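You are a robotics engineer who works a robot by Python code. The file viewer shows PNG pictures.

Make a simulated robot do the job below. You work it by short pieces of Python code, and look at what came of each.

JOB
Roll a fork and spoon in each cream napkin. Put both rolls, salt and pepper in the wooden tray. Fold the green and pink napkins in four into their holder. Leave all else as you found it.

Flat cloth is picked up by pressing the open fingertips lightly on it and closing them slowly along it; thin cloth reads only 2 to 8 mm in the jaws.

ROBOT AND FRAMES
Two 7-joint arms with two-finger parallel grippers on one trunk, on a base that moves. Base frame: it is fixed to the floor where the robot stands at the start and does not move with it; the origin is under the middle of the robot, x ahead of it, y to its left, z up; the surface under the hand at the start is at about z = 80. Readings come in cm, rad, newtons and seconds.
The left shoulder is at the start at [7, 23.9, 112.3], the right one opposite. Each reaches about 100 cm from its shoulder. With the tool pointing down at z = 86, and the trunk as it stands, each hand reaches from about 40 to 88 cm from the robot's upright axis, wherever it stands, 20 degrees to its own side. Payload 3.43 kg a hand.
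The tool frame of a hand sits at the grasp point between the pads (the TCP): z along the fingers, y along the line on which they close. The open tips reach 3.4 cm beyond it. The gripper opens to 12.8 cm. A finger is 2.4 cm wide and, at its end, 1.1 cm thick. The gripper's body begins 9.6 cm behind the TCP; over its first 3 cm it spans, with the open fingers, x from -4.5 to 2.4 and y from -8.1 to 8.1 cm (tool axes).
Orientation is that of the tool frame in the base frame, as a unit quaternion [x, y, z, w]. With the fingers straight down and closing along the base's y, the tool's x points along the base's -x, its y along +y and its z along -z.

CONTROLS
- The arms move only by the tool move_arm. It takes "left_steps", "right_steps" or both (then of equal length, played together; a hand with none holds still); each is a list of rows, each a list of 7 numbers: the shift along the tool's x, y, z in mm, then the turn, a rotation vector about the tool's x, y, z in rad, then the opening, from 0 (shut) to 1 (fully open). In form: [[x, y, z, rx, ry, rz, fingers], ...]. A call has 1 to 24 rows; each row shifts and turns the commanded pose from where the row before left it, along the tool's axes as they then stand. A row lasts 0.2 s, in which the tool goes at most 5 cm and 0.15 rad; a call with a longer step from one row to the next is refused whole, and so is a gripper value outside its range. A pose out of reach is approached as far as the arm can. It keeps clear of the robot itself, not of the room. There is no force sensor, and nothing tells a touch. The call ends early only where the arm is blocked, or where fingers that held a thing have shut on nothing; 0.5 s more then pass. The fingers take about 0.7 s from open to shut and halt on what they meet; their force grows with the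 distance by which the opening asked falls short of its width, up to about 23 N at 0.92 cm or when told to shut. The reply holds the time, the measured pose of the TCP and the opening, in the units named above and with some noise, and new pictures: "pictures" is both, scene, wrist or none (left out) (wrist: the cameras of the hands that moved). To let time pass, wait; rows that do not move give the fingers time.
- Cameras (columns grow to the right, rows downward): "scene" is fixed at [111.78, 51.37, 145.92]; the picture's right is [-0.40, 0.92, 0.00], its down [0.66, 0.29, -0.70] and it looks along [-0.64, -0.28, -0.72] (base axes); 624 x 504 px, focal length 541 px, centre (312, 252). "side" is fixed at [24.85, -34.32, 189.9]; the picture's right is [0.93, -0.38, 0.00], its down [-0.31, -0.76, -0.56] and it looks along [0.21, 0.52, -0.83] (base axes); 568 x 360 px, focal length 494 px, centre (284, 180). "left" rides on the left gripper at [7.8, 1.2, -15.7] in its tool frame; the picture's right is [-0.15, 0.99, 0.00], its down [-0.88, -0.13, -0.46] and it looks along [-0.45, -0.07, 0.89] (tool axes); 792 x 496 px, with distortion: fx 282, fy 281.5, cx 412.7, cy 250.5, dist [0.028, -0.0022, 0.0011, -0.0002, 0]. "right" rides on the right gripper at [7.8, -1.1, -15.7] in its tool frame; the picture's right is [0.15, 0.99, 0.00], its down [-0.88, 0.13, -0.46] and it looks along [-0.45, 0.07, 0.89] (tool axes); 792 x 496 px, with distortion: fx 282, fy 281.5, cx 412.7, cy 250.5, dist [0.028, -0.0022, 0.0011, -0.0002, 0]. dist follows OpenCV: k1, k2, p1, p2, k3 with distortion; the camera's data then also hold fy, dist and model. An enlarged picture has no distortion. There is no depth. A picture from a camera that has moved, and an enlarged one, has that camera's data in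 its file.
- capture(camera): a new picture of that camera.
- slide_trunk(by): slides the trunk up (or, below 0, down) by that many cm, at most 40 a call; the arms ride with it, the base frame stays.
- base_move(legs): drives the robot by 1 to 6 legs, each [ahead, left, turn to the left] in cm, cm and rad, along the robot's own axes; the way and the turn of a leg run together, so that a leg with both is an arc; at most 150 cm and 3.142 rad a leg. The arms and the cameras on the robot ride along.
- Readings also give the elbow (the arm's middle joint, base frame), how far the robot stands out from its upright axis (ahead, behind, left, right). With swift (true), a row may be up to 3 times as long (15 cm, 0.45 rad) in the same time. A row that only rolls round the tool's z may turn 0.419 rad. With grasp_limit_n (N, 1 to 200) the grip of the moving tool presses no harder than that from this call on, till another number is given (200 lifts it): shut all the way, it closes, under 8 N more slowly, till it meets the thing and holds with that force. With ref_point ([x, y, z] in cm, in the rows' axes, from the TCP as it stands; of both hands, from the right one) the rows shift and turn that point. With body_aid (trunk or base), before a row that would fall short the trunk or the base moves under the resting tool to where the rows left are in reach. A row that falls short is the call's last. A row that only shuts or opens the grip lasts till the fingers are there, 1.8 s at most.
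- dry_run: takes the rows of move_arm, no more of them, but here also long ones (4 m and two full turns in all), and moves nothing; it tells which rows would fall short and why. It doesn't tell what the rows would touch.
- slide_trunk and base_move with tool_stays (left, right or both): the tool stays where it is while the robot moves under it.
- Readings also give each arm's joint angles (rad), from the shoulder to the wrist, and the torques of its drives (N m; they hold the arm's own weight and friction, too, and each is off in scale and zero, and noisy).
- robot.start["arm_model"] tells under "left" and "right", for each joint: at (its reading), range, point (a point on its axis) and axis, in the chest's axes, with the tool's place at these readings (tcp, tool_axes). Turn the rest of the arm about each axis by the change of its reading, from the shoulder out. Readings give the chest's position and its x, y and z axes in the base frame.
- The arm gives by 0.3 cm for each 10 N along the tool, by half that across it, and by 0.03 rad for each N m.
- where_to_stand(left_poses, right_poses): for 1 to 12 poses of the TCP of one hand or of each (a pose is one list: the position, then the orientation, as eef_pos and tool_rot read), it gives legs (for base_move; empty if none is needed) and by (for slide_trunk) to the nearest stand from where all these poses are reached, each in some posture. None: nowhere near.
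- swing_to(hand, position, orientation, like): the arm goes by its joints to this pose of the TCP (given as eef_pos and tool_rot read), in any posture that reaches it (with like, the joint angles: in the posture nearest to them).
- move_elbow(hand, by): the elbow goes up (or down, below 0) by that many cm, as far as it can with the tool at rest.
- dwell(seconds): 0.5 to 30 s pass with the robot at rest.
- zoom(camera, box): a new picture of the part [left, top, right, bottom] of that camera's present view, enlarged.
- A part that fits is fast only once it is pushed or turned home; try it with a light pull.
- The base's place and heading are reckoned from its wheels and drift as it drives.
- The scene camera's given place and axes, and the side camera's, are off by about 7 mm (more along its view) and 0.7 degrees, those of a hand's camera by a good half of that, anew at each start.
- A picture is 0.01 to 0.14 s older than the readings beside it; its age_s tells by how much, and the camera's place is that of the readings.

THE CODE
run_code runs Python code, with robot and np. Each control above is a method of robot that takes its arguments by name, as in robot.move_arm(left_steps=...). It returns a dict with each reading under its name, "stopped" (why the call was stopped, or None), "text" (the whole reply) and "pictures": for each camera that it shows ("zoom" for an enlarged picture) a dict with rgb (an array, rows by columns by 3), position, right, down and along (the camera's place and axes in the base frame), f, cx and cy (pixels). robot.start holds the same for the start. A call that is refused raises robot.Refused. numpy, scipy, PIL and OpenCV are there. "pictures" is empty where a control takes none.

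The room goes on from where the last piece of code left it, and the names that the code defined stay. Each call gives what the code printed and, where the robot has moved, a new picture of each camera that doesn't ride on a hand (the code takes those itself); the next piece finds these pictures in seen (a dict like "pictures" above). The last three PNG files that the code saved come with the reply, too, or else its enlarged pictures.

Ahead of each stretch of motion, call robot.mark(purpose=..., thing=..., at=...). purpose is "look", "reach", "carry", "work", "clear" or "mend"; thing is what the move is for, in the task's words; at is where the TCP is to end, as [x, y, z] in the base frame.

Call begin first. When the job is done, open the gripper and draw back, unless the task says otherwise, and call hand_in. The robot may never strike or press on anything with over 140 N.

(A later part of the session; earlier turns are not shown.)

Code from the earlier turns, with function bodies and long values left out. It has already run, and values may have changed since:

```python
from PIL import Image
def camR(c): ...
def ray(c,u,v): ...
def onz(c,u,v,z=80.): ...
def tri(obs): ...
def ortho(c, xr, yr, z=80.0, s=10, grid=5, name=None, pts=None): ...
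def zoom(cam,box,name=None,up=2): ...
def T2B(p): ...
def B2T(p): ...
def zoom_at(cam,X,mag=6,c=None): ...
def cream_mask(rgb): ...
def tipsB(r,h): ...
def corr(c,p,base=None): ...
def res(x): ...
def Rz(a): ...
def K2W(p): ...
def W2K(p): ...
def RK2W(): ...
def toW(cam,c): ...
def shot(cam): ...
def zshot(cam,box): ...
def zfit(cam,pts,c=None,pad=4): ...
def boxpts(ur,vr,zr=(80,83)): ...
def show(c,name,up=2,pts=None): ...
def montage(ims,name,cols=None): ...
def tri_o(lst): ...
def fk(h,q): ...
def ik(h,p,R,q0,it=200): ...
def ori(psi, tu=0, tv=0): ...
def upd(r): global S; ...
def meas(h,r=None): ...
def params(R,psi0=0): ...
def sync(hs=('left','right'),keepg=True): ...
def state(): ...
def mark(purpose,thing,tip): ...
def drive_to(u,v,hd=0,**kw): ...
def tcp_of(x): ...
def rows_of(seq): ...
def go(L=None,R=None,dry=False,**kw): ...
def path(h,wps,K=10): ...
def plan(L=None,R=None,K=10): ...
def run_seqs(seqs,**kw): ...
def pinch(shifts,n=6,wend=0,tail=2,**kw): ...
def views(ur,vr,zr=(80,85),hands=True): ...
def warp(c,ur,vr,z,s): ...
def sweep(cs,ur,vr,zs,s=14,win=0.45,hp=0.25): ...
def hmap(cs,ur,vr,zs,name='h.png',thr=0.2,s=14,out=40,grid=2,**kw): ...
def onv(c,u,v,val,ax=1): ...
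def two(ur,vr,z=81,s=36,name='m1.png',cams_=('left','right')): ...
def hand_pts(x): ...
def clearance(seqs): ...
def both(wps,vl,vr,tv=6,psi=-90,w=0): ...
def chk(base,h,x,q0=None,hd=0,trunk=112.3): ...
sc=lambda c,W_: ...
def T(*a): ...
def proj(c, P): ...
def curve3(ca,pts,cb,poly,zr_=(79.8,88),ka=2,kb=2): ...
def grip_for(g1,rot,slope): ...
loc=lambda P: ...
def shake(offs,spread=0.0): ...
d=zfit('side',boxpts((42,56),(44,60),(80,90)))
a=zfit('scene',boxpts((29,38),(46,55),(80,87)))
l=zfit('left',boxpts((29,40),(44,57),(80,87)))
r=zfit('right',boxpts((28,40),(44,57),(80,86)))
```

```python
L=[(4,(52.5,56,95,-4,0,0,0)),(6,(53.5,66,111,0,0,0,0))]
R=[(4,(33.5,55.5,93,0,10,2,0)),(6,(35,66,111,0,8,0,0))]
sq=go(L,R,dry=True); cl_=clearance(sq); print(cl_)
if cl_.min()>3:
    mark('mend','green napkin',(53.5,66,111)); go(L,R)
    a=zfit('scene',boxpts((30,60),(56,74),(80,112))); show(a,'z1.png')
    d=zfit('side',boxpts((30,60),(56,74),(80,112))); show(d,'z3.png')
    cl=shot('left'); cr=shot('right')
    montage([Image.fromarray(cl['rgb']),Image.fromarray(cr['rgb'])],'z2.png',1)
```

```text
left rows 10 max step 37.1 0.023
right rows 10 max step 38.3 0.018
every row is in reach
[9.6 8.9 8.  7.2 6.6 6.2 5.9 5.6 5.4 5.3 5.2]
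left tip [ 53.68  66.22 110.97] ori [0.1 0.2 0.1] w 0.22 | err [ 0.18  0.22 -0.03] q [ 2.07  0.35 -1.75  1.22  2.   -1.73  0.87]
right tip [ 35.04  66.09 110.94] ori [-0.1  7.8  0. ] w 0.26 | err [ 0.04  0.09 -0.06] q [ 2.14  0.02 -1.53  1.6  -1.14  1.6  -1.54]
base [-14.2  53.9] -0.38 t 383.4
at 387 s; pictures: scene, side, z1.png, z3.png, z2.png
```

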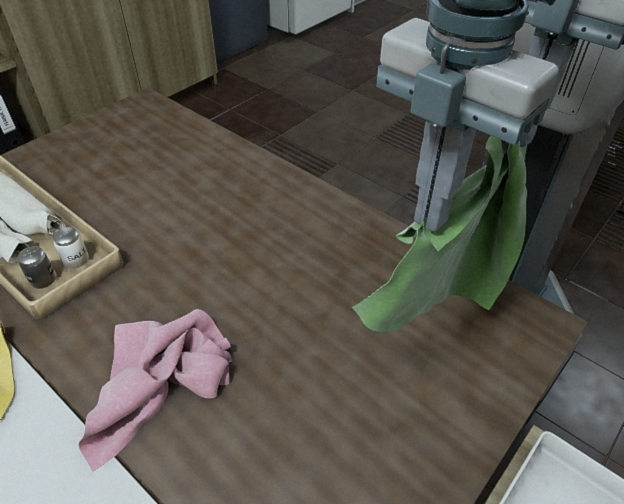

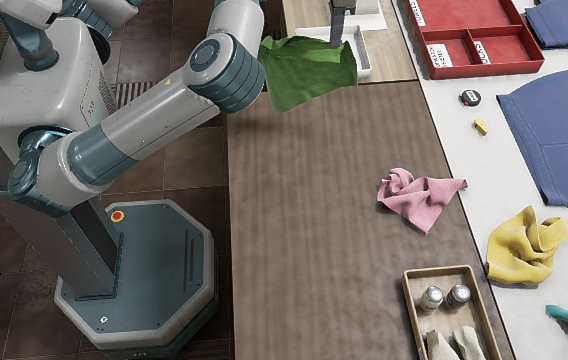

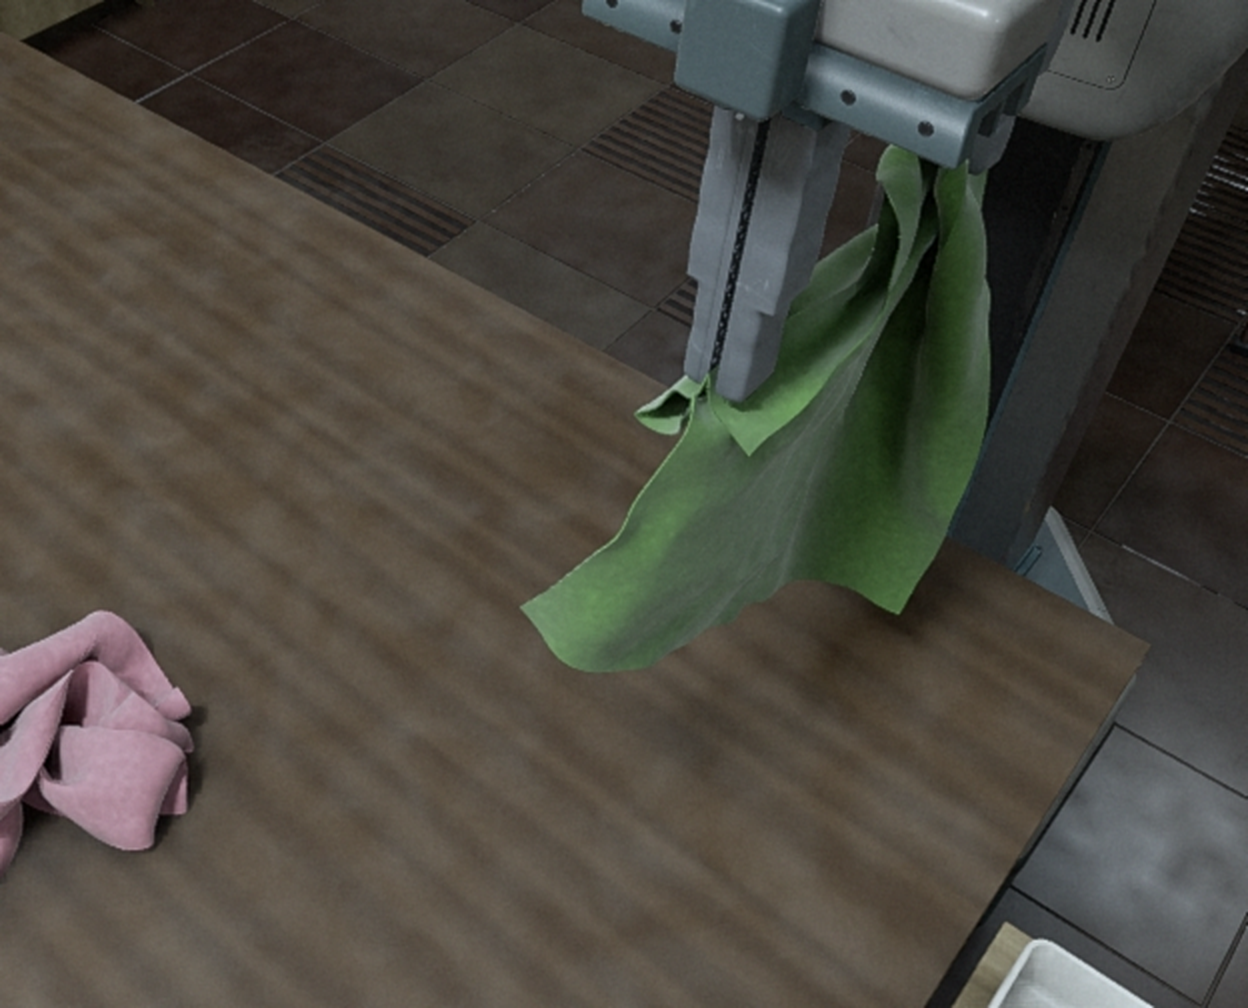

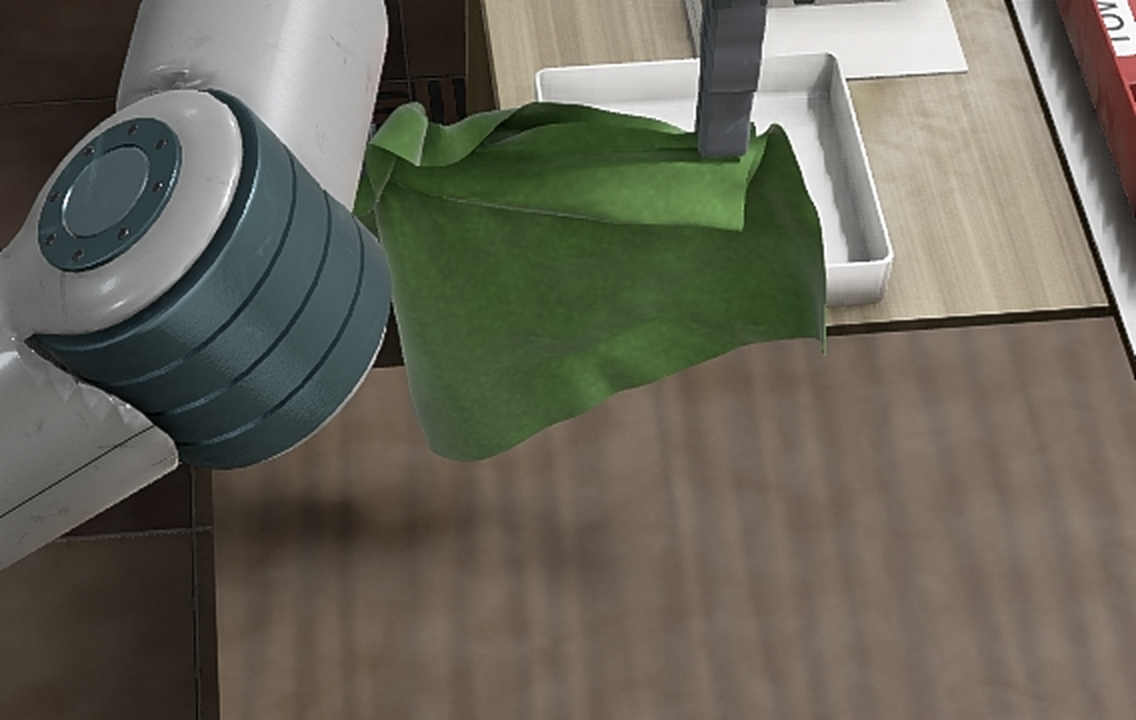

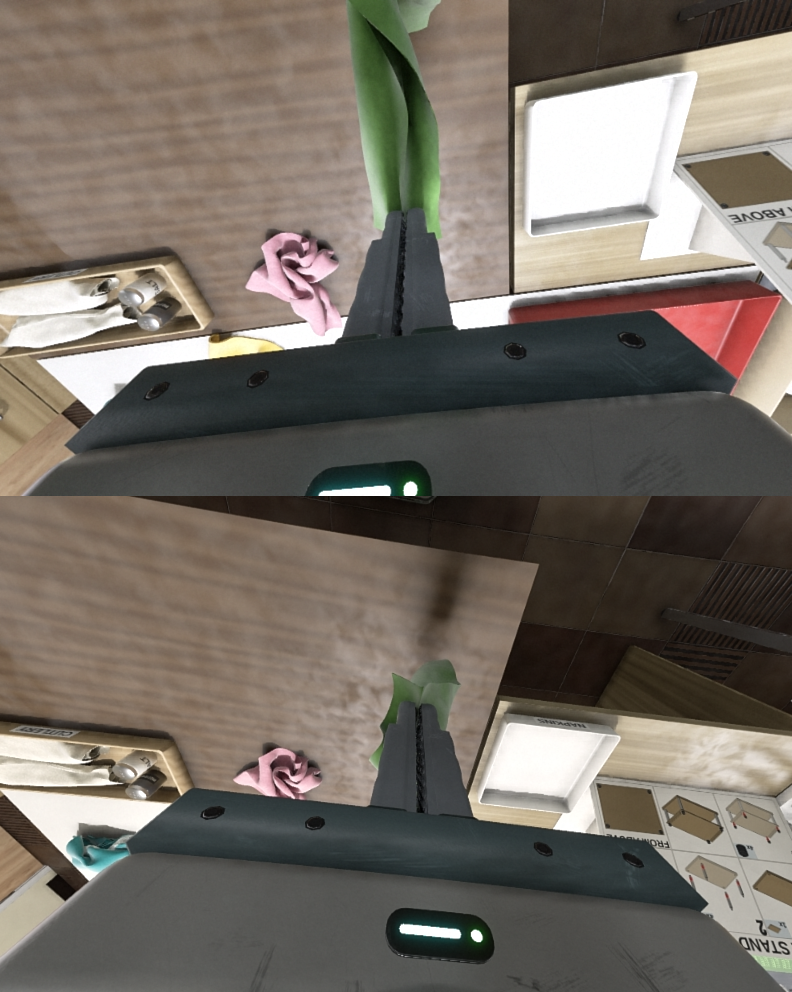

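```python
print('G1',T((a,522,607),(d,825,353)))
poly=[(825,338),(790,338),(745,347),(690,367),(620,393),(550,428),(500,452),(470,461),(440,457),(428,440),(415,390)]
e=curve3(a,[(560,660),(610,672),(660,660),(710,630),(760,602),(800,581),(850,590),(900,612)],d,poly,(82,104))
r=zfit('right',boxpts((28,44),(60,76),(84,110))); show(r,'z3.png',1.5)
HL=zfit('left',boxpts((45,72),(82,110),(80,86))); show(HL,'z1.png')
HR=zfit('right',boxpts((45,72),(82,110),(80,86))); show(HR,'z2.png')
```

```text
G1 (array([59.61, 62.3 , 99.52]), array([0.02, 0.02]))
(560, 660) [59.97 64.64 98.3 ] 0.2
(610, 672) [58.18 66.07 96.9 ] 0.3
(660, 660) [55.16 66.79 95.3 ] 0.0
(710, 630) [50.78 66.9  93.25] 0.1
(760, 602) [45.24 66.84 90.05] 0.1
(800, 581) [40.7  66.99 87.65] 0.2
(850, 590) [38.71 69.06 86.75] 0.2
(900, 612) [38.21 71.76 86.65] 0.0
at 387 s; pictures: z3.png, z1.png, z2.png
```

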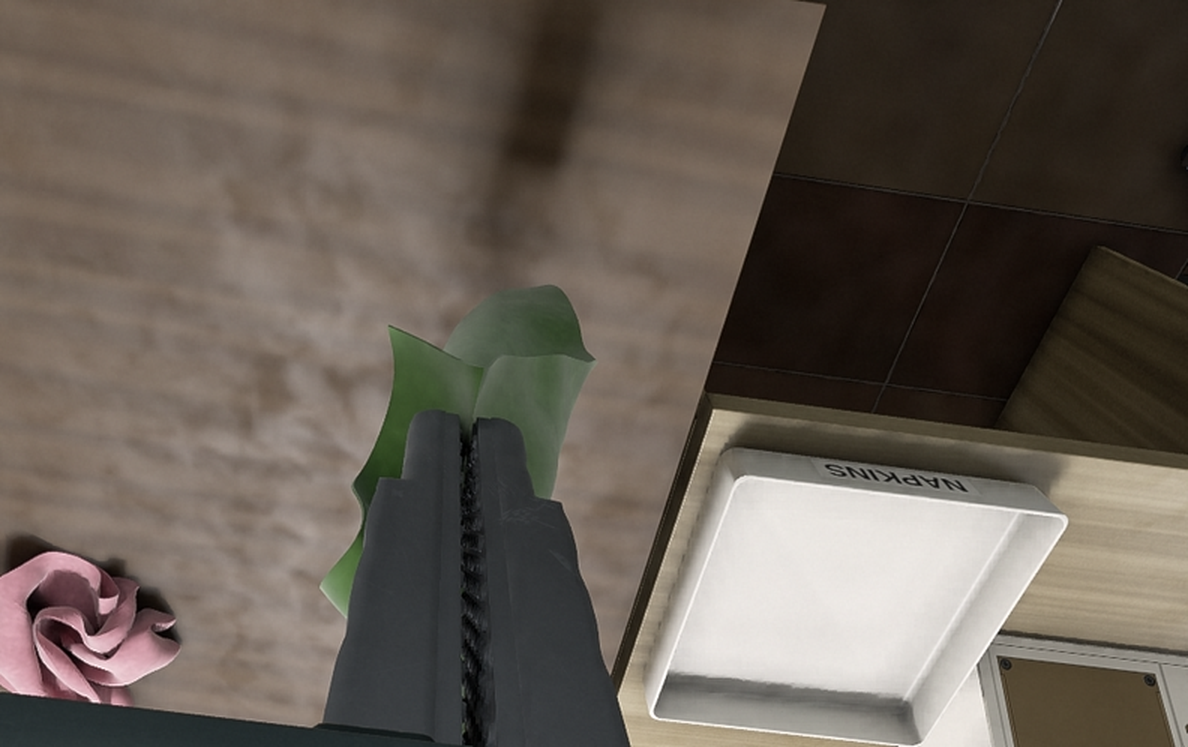

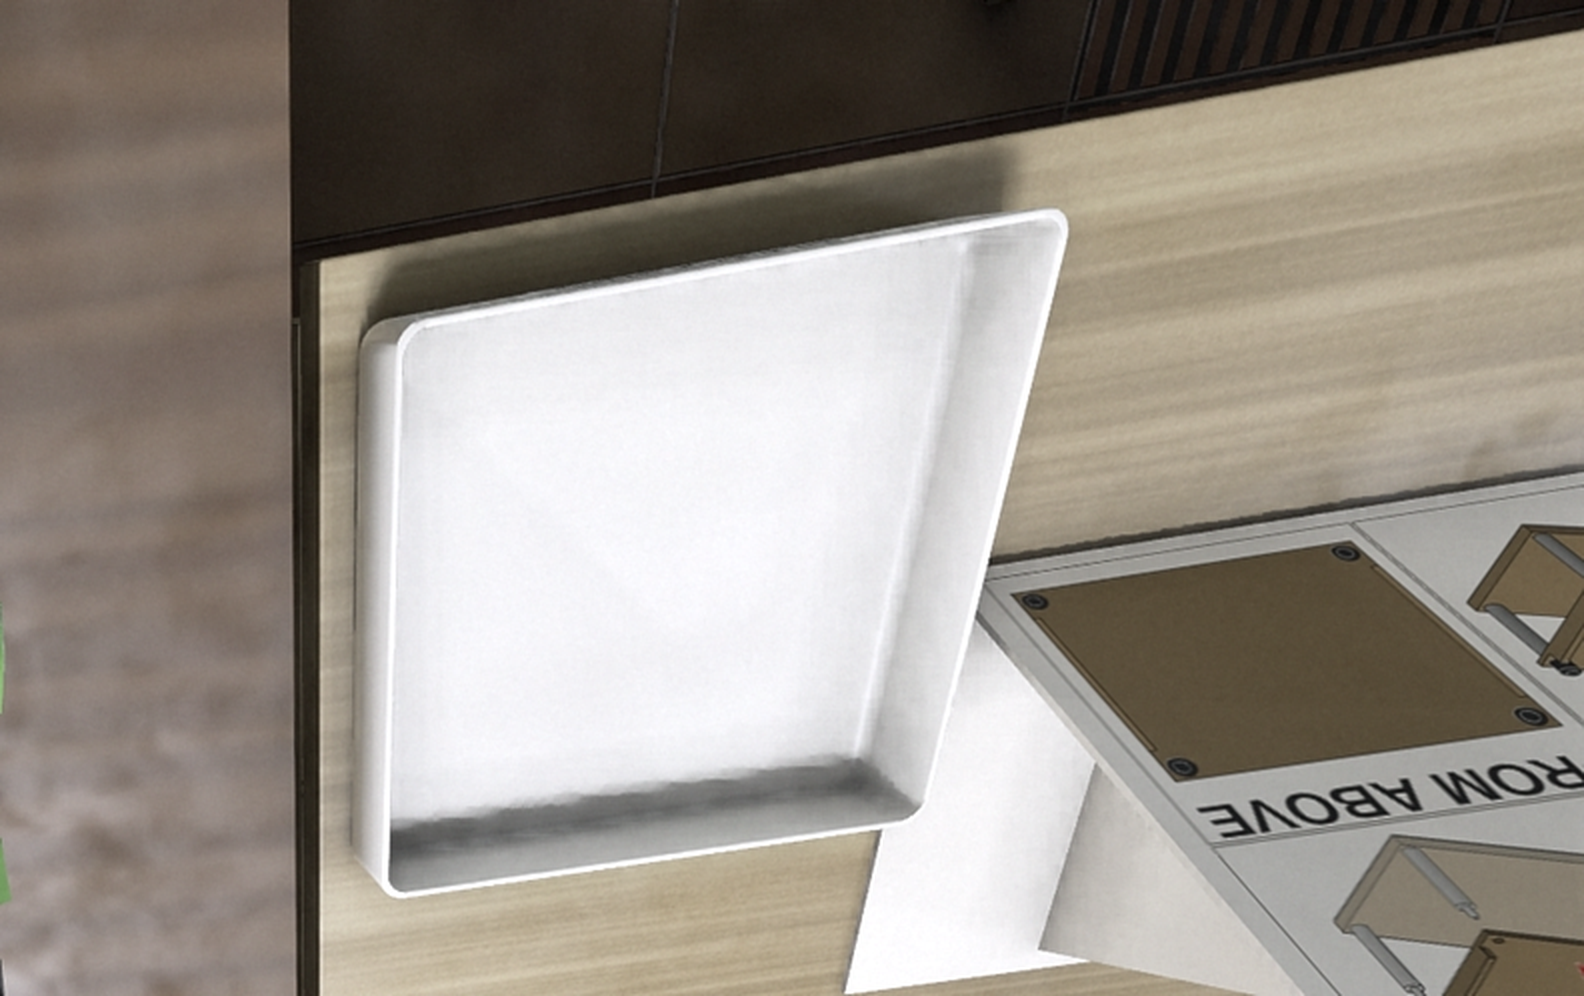

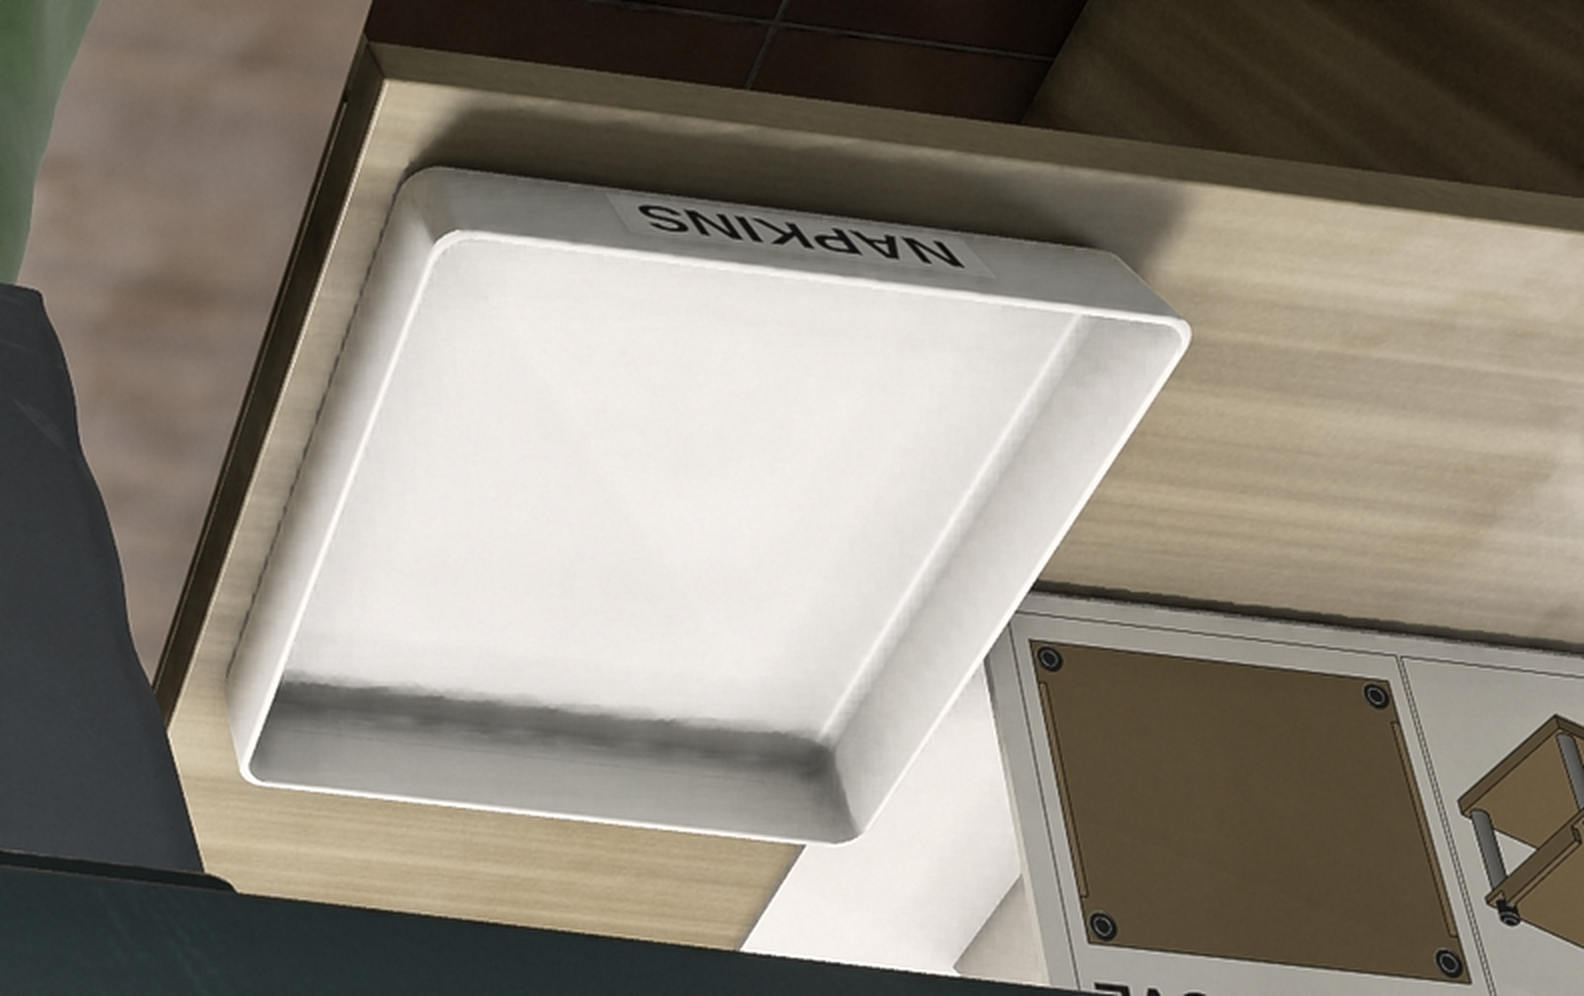

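```python
HC=[T((HL,*p),(HR,*q)) for p,q in [((400,322),(440,228)),((1072,207),(1198,320)),((922,818),(858,846)),((387,898),(238,780))]]
for h in HC: print(h)
R=[(4,(40.5,68,106.5,0,8,0,0)),(4,(40.5,60,98,0,8,0,0)),(4,(37,51,88,0,8,0,0)),(4,(33,43,81.5,0,8,0,0))]
L=[(4,(58.5,68,103,0,-4,0,0)),(4,(58.5,60,94.5,0,-4,0,0)),(4,(55.2,51,86,0,-3,0,0)),(4,(51.7,43,81.2,0,0,0,0))]
sq=go(L,R,dry=True); cl_=clearance(sq); print(cl_)
if cl_.min()>3:
    mark('mend','green napkin',(51.7,43,81.2)); go(L,R)
    cs=zfit('scene',boxpts((26,66),(38,76),(80,84))); show(cs,'z1.png')
    ortho(cs,(24,70),(34,80),z=80.3,s=20,grid=5,name='z2.png')
    d=zfit('side',boxpts((26,66),(38,76),(80,84))); show(d,'z3.png')
```

```text
(array([48.47, 84.65, 83.83]), array([0.02, 0.02]))
(array([ 48.33, 106.24,  83.38]), array([0.03, 0.03]))
(array([ 69.59, 106.49,  83.49]), array([0.09, 0.09]))
(array([70.01, 85.22, 83.46]), array([0.01, 0.01]))
left rows 16 max step 33.8 0.026
right rows 16 max step 36.5 0.0
every row is in reach
[5.2 5.4 5.5 5.6 5.6 5.6 5.6 5.6 5.6 5.6 5.6 5.7 5.7 5.6 5.6 5.5 5.4]
left tip [51.84 43.02 81.14] ori [-0.1 -0.2 -0. ] w 0.22 | err [ 0.14  0.02 -0.06] q [ 1.67 -0.06 -1.87  1.14  1.8  -1.34  1.16]
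right tip [33.03 43.   81.43] ori [-0.1  7.8  0.1] w 0.26 | err [ 0.03 -0.   -0.07] q [ 1.76  0.53 -1.92  2.29 -1.76  1.29 -1.36]
base [-14.2  53.9] -0.38 t 391.1
at 391 s; pictures: scene, side, z1.png, z2.png, z3.png
```

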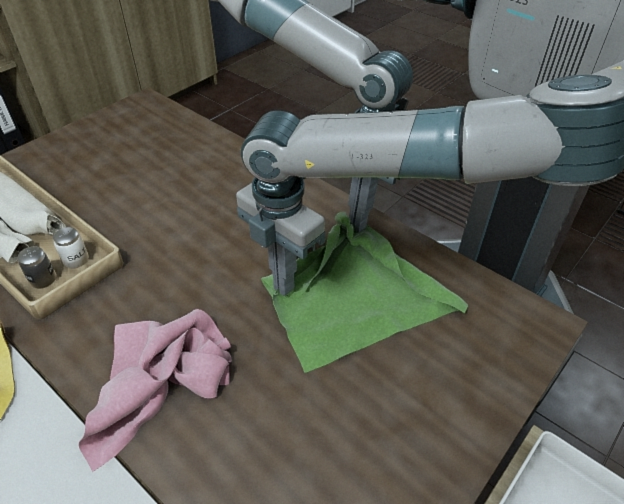

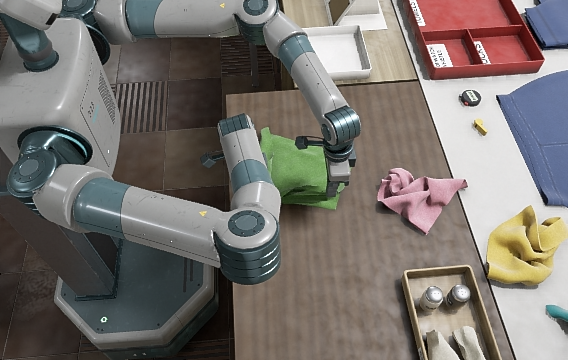

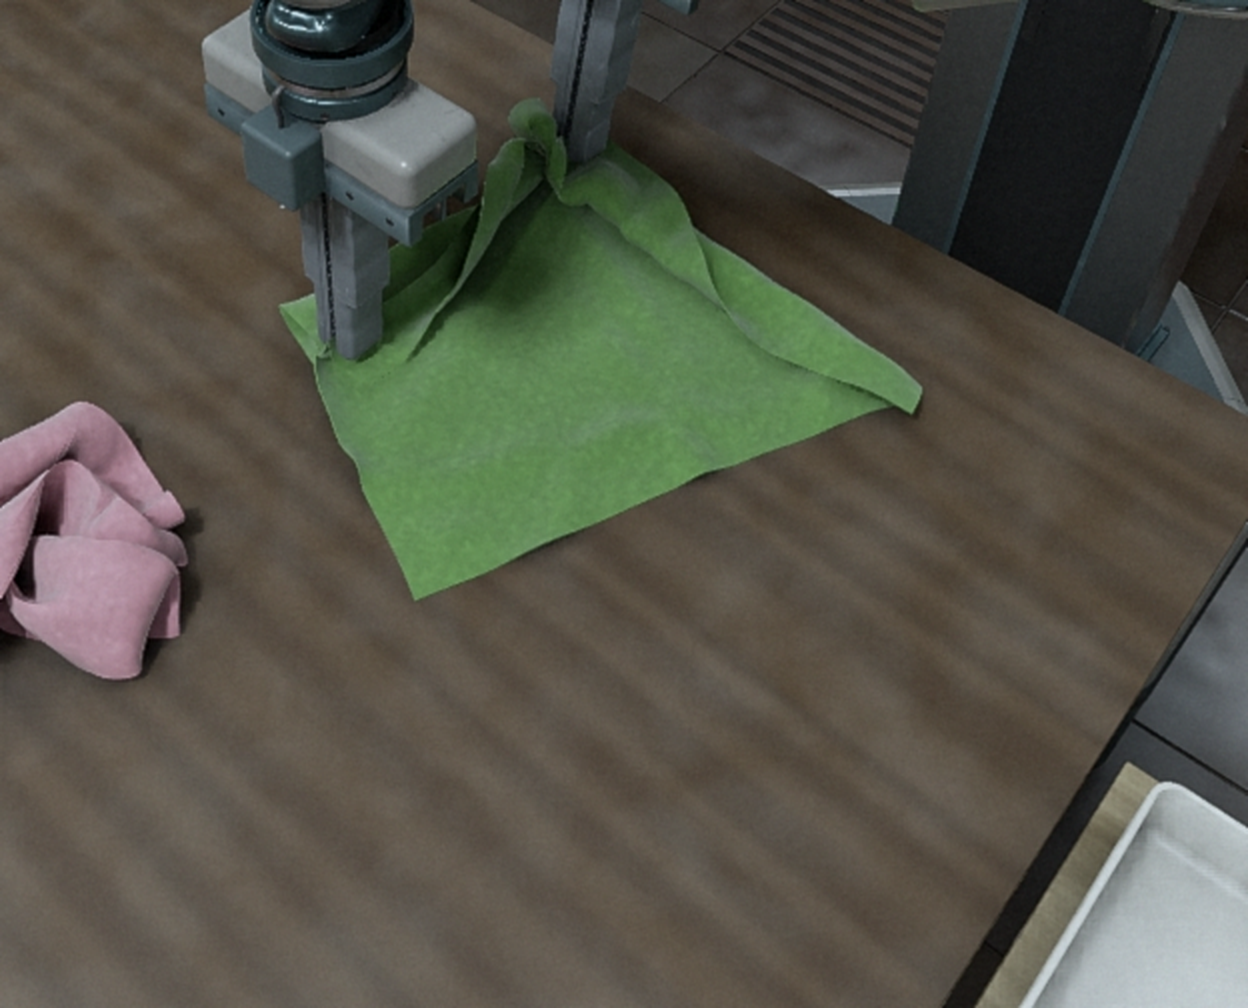

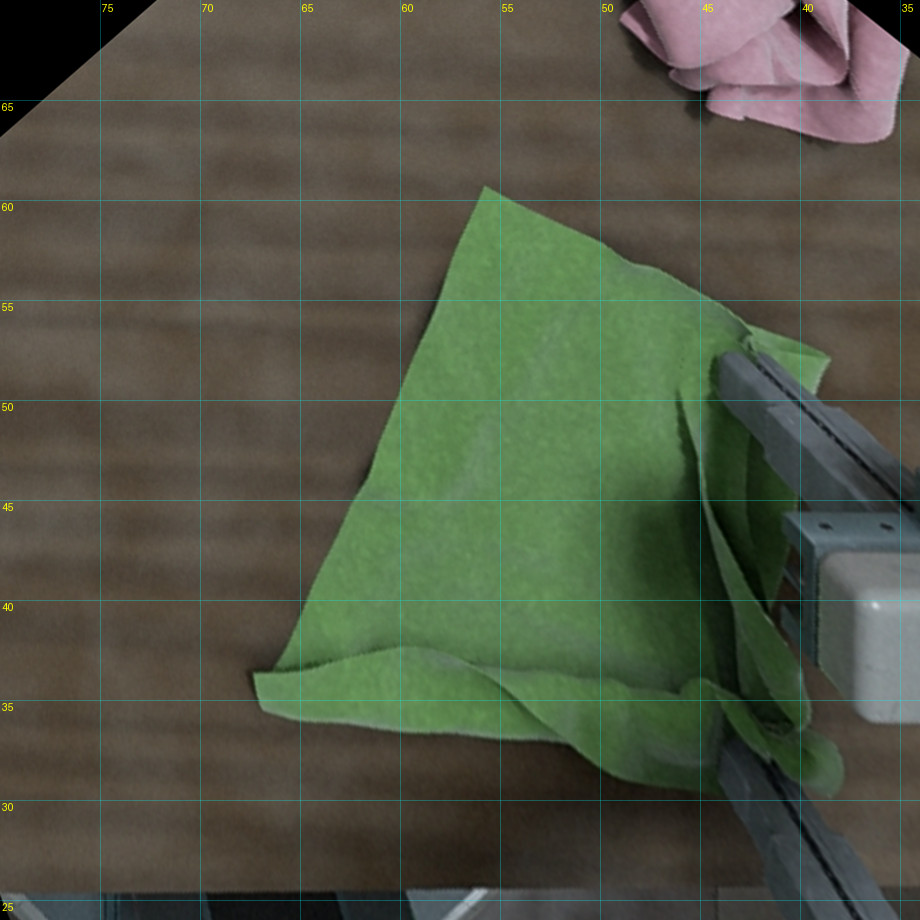

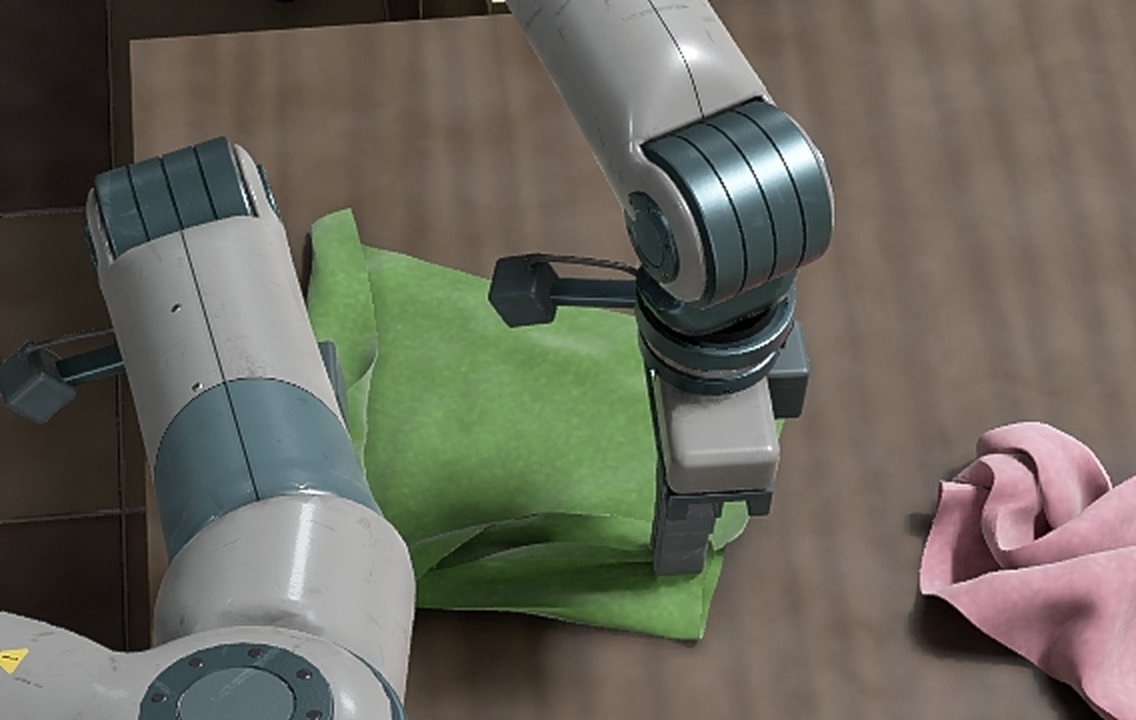

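```python
ps=-23.5; e1=np.array([np.cos(np.radians(ps)),np.sin(np.radians(ps))]); e2=np.array([-e1[1],e1[0]])
G1=np.array([60.7,55.7]); cL=G1-1.8*e1-3.0*e2; print(cL)
L=[(3,(None,None,81.3,None,None,None,3.4)),(3,(52.5,44,86,-4,0,0,3.4)),(6,(cL[0],cL[1],83,ps,0,0,3.4))]
R=[(3,(None,None,81.6,None,None,None,3.4)),(3,(33,44,88,-3,7,0,3.4)),(6,(37.5,62,85,ps,4,-1.7,3.4))]
sq=go(L,R,dry=True); cl_=clearance(sq); print(cl_)
if cl_.min()>3:
    mark('reach','green napkin',(cL[0],cL[1],80.1)); go(L,R)
    cs=zfit('scene',boxpts((26,66),(38,76),(80,84))); show(cs,'z1.png')
    r=zfit('right',boxpts((29,44),(54,72),(80,82))); show(r,'z2.png',1.5)
    l=zfit('left',boxpts((52,63),(48,60),(80,82))); ortho(l,(51,63),(47,61),z=80.15,s=50,grid=1,name='z3.png')
```

```text
[57.85304466 53.6665681 ]
left rows 13 max step 25.6 0.065
right rows 13 max step 42.7 0.073
every row is in reach
[5.4 5.4 5.4 5.4 5.4 5.4 5.5 5.7 5.8 5.9 6.1 6.3 6.8 7.4]
left tip [57.88 53.76 82.94] ori [-23.4  -0.2   0.2] w 3.41 | err [ 0.03  0.09 -0.06] q [ 1.67  0.1  -1.84  1.09  1.78 -1.39  0.55]
right tip [37.46 62.08 84.96] ori [-23.3   3.8  -1.5] w 3.46 | err [-0.04  0.08 -0.04] q [ 1.78  0.07 -1.81  1.78 -1.48  1.34 -1.05]
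base [-14.2  53.9] -0.38 t 395.8
at 396 s; pictures: scene, side, z1.png, z2.png, z3.png
```

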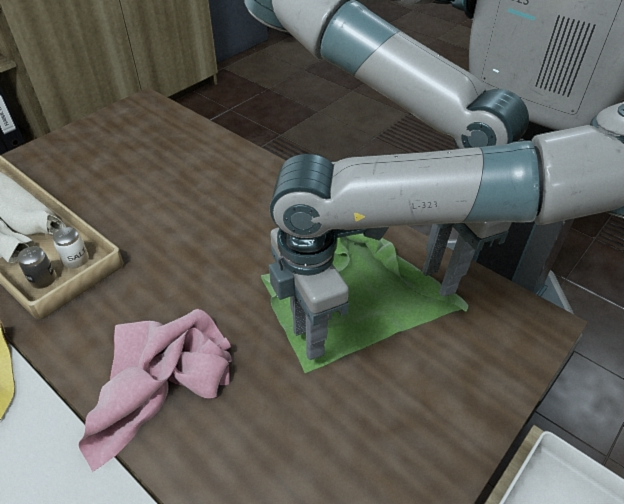

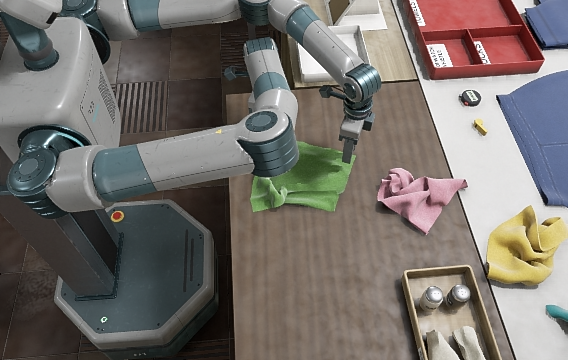

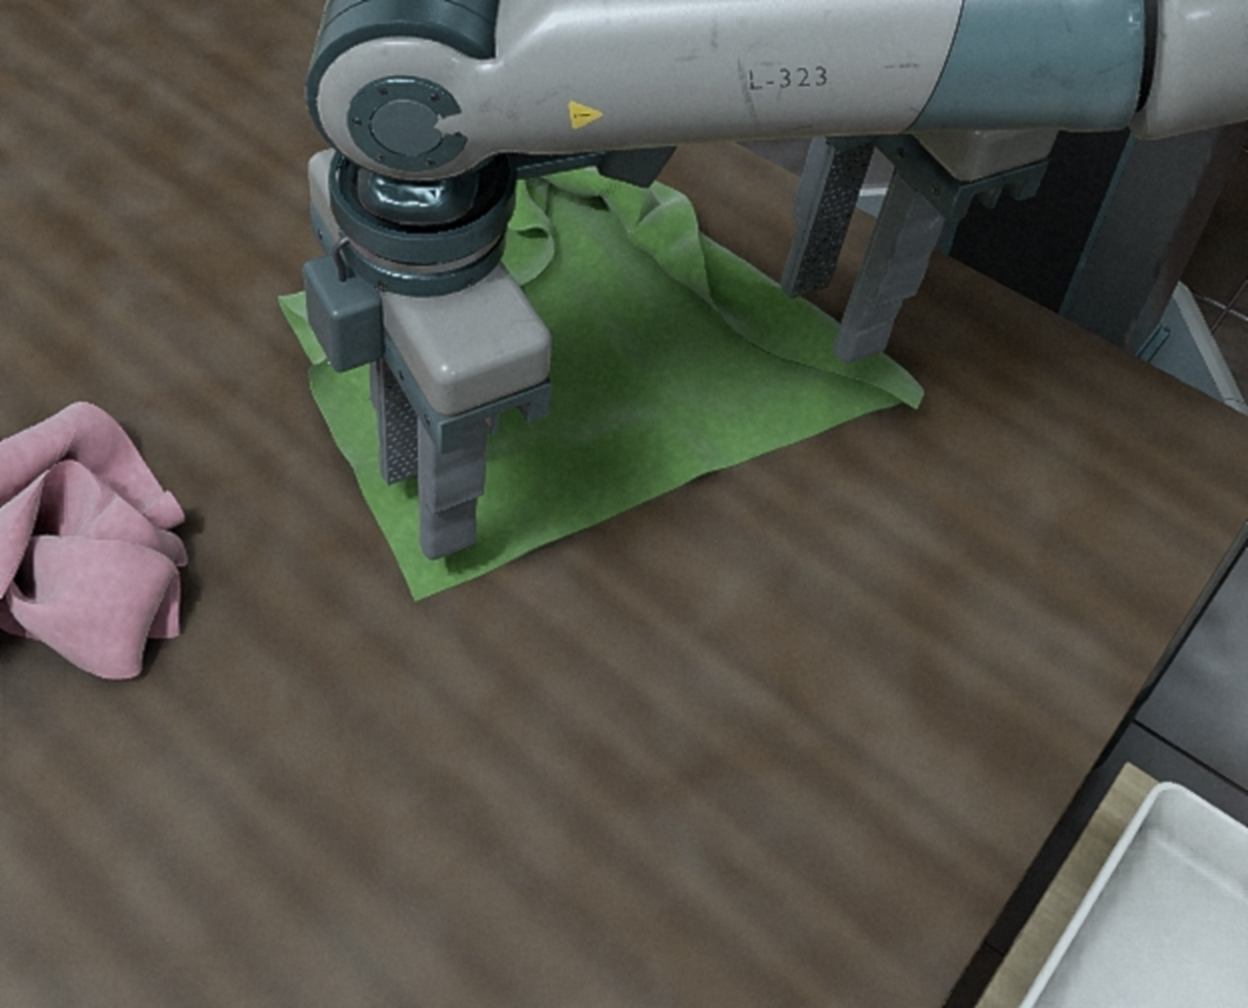

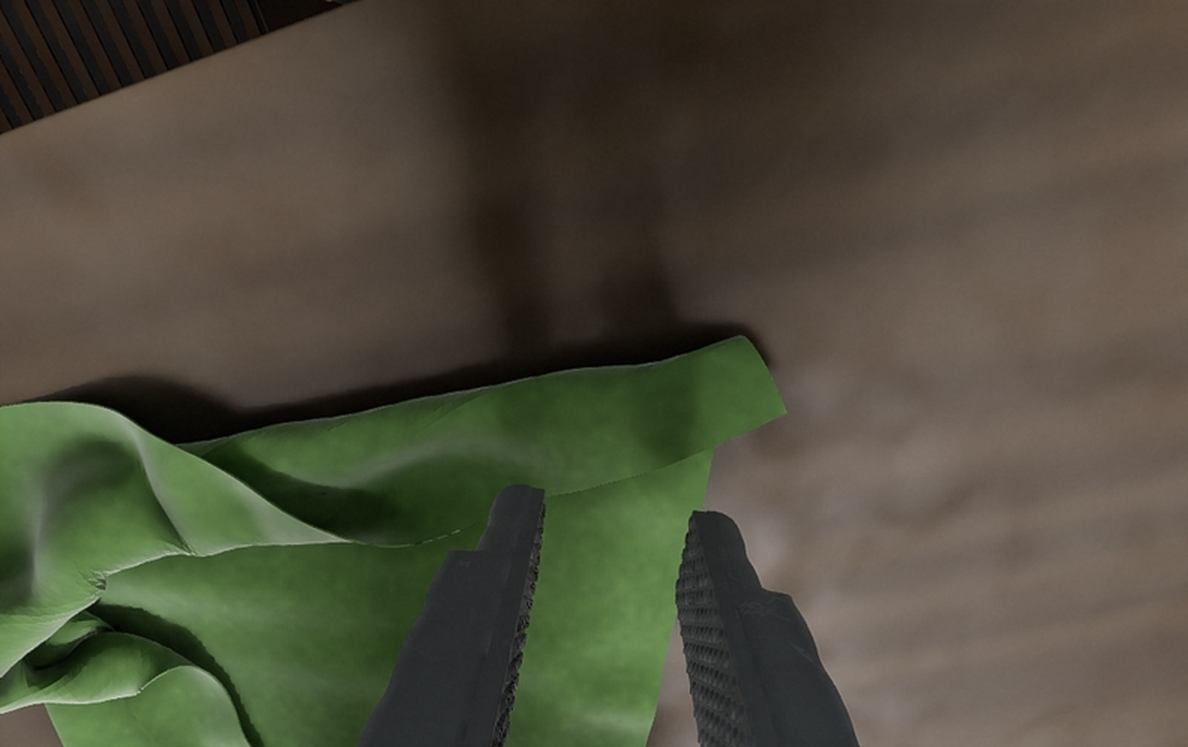

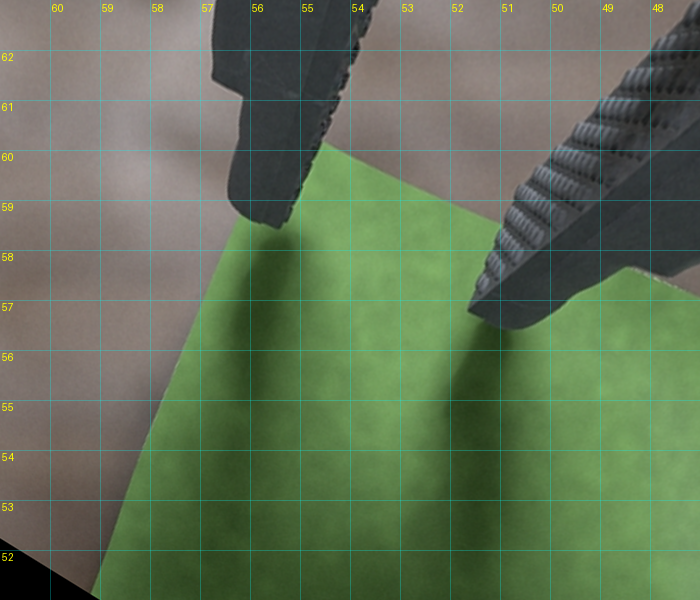

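```python
a=zfit('scene',boxpts((32,40),(58,69),(80,82))); show(a,'z1.png')
r=zfit('right',boxpts((32,40),(58,69),(80,82))); show(r,'z2.png')
l=zfit('left',boxpts((32,40),(54,69),(80,82))); show(l,'z3.png')
```

```text
Traceback (most recent call last):
  File "code155", line 3, in <module>
    l=zfit('left',boxpts((32,40),(54,69),(80,82))); show(l,'z3.png')
  File "code9", line 19, in zfit
    return zshot(cam,[int(l),int(t),int(np.ceil(r)),int(np.ceil(b))])
  File "code9", line 15, in zshot
    def zshot(cam,box): return toW(cam,zoom(cam,box))
                                       ~~~~^^^^^^^^^
  File "code4", line 5, in zoom
    z=robot.zoom(camera=cam,box=list(box))['pictures']['zoom']
      ~~~~~~~~~~^^^^^^^^^^^^^^^^^^^^^^^^^^
Refused: -66 is not a number from 0 to 496
at 396 s; pictures: z1.png, z2.png
```

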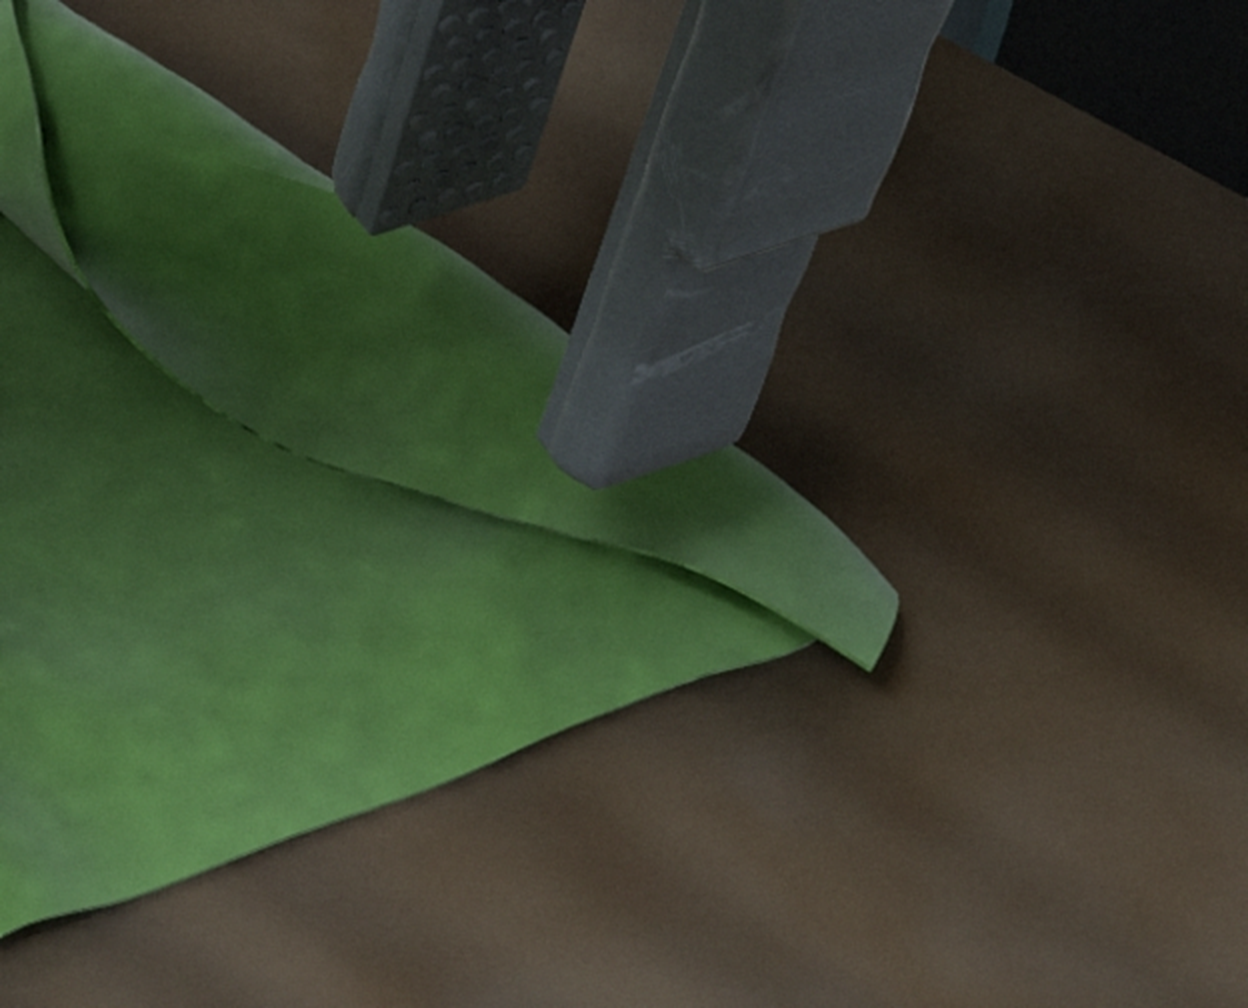

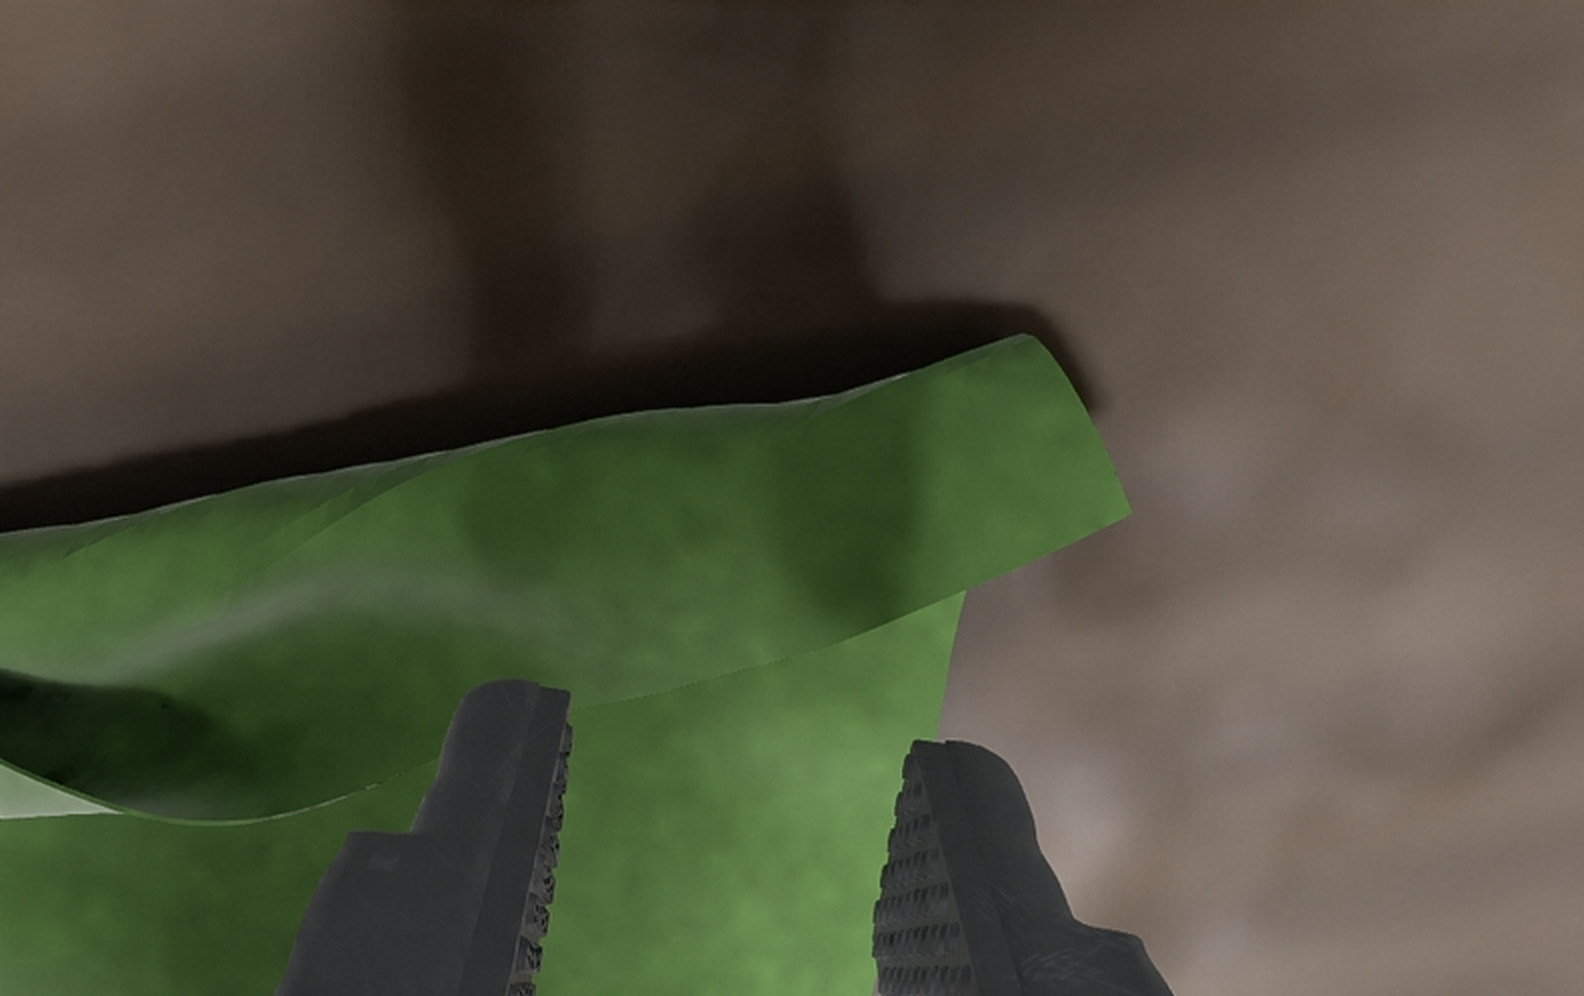

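```python
print(T((a,872,670),(r,1131,513)),T((a,898,595),(r,1035,340)))
poly=[(1131,513),(965,590),(850,637),(700,683),(570,710),(440,757),(330,802),(230,822),(130,812),(0,760)]
e=curve3(a,[(820,640),(750,597),(680,565),(580,540),(450,502),(300,455),(190,390),(100,300)],r,poly,(79.8,85))
for p in [(815,643),(700,680),(560,730),(400,800)]: print(onz(a,p[0]/2,p[1]/2,80.2).round(2))
for p in [(965,592),(938,735),(875,990)]: print(onz(r,p[0]/2,p[1]/2,80.2).round(2))
for p in [(1025,335),(830,398),(640,412),(300,480)]: print('fold',onz(r,p[0]/2,p[1]/2,80.8).round(2))
```

```text
(array([36.57, 67.35, 81.02]), array([0.22, 0.22])) (array([34.54, 66.72, 80.13]), array([0.27, 0.27]))
(820, 640) [36.61 66.86 81.15] 2.1
(750, 597) [36.76 65.89 81.35] 0.4
(680, 565) [36.93 64.97 81.4 ] 0.5
(580, 540) [37.22 63.73 81.15] 0.4
(450, 502) [37.45 62.02 80.75] 1.1
(300, 455) [37.63 59.94 80.2 ] 0.1
(190, 390) [37.77 58.29 80.35] 2.1
(100, 300) [37.73 56.75 80.95] 1.3
[35.91 66.59 80.2 ]
[37.4 65.8 80.2]
[39.26 64.89 80.2 ]
[41.52 63.97 80.2 ]
[37.38 65.09 80.2 ]
[39.18 64.38 80.2 ]
[42.75 62.76 80.2 ]
fold [34.37 66.3  80.8 ]
fold [34.49 64.01 80.8 ]
fold [34.08 61.84 80.8 ]
fold [33.8  57.73 80.8 ]
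at 396 s; pictures: none, as the robot has not moved
```

```python
G1=np.array([60.57,55.46]); cL=G1-1.8*e1-3.05*e2
E0=np.array([37.4,65.1])
s0=E0+3.4*e1-3.05*e2; s1=E0-4.3*e1-3.05*e2; print(cL,s0,s1)
L=[(4,(cL[0],cL[1],80.0,ps,0,0,3.4))]
R=[(2,(s0[0]+0.2,s0[1]-0.1,82.2,ps,0,0,3.4)),(2,(s0[0],s0[1],80.35,ps,0,0,3.4)),(1,()),(8,(s1[0],s1[1],80.35,ps,0,0,3.4))]
sq=go(L,R,dry=True); cl_=clearance(sq); print(cl_)
if cl_.min()>2.5:
    mark('work','green napkin',(s1[0],s1[1],80.3)); go(L,R)
    a=zfit('scene',boxpts((28,42),(54,70),(80,82))); show(a,'z1.png')
    r=zfit('right',boxpts((28,40),(56,70),(80,82))); show(r,'z2.png',1.5)
```

```text
[57.70310721 53.3807151 ] [39.30181959 60.94721994] [32.24045702 64.01758777]
left rows 13 max step 8.7 0.0
right rows 13 max step 23.4 0.052
every row is in reach
[ 7.4  5.   3.9  4.   4.1  4.1  4.3  4.7  5.3  6.2  7.3  8.6 10.1 11.8]
left tip [57.76 53.47 80.18] ori [-23.2  -0.1   0.1] w 3.41 | err [0.05 0.09 0.18] q [ 1.65  0.09 -1.87  1.08  1.78 -1.35  0.55]
right tip [32.33 64.16 80.31] ori [-23.4   0.1   0.1] w 3.36 | err [ 0.09  0.14 -0.04] q [ 1.71  0.03 -1.84  1.84 -1.51  1.28 -0.95]
base [-14.2  53.9] -0.38 t 399.5
at 400 s; pictures: scene, side, z1.png, z2.png
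```

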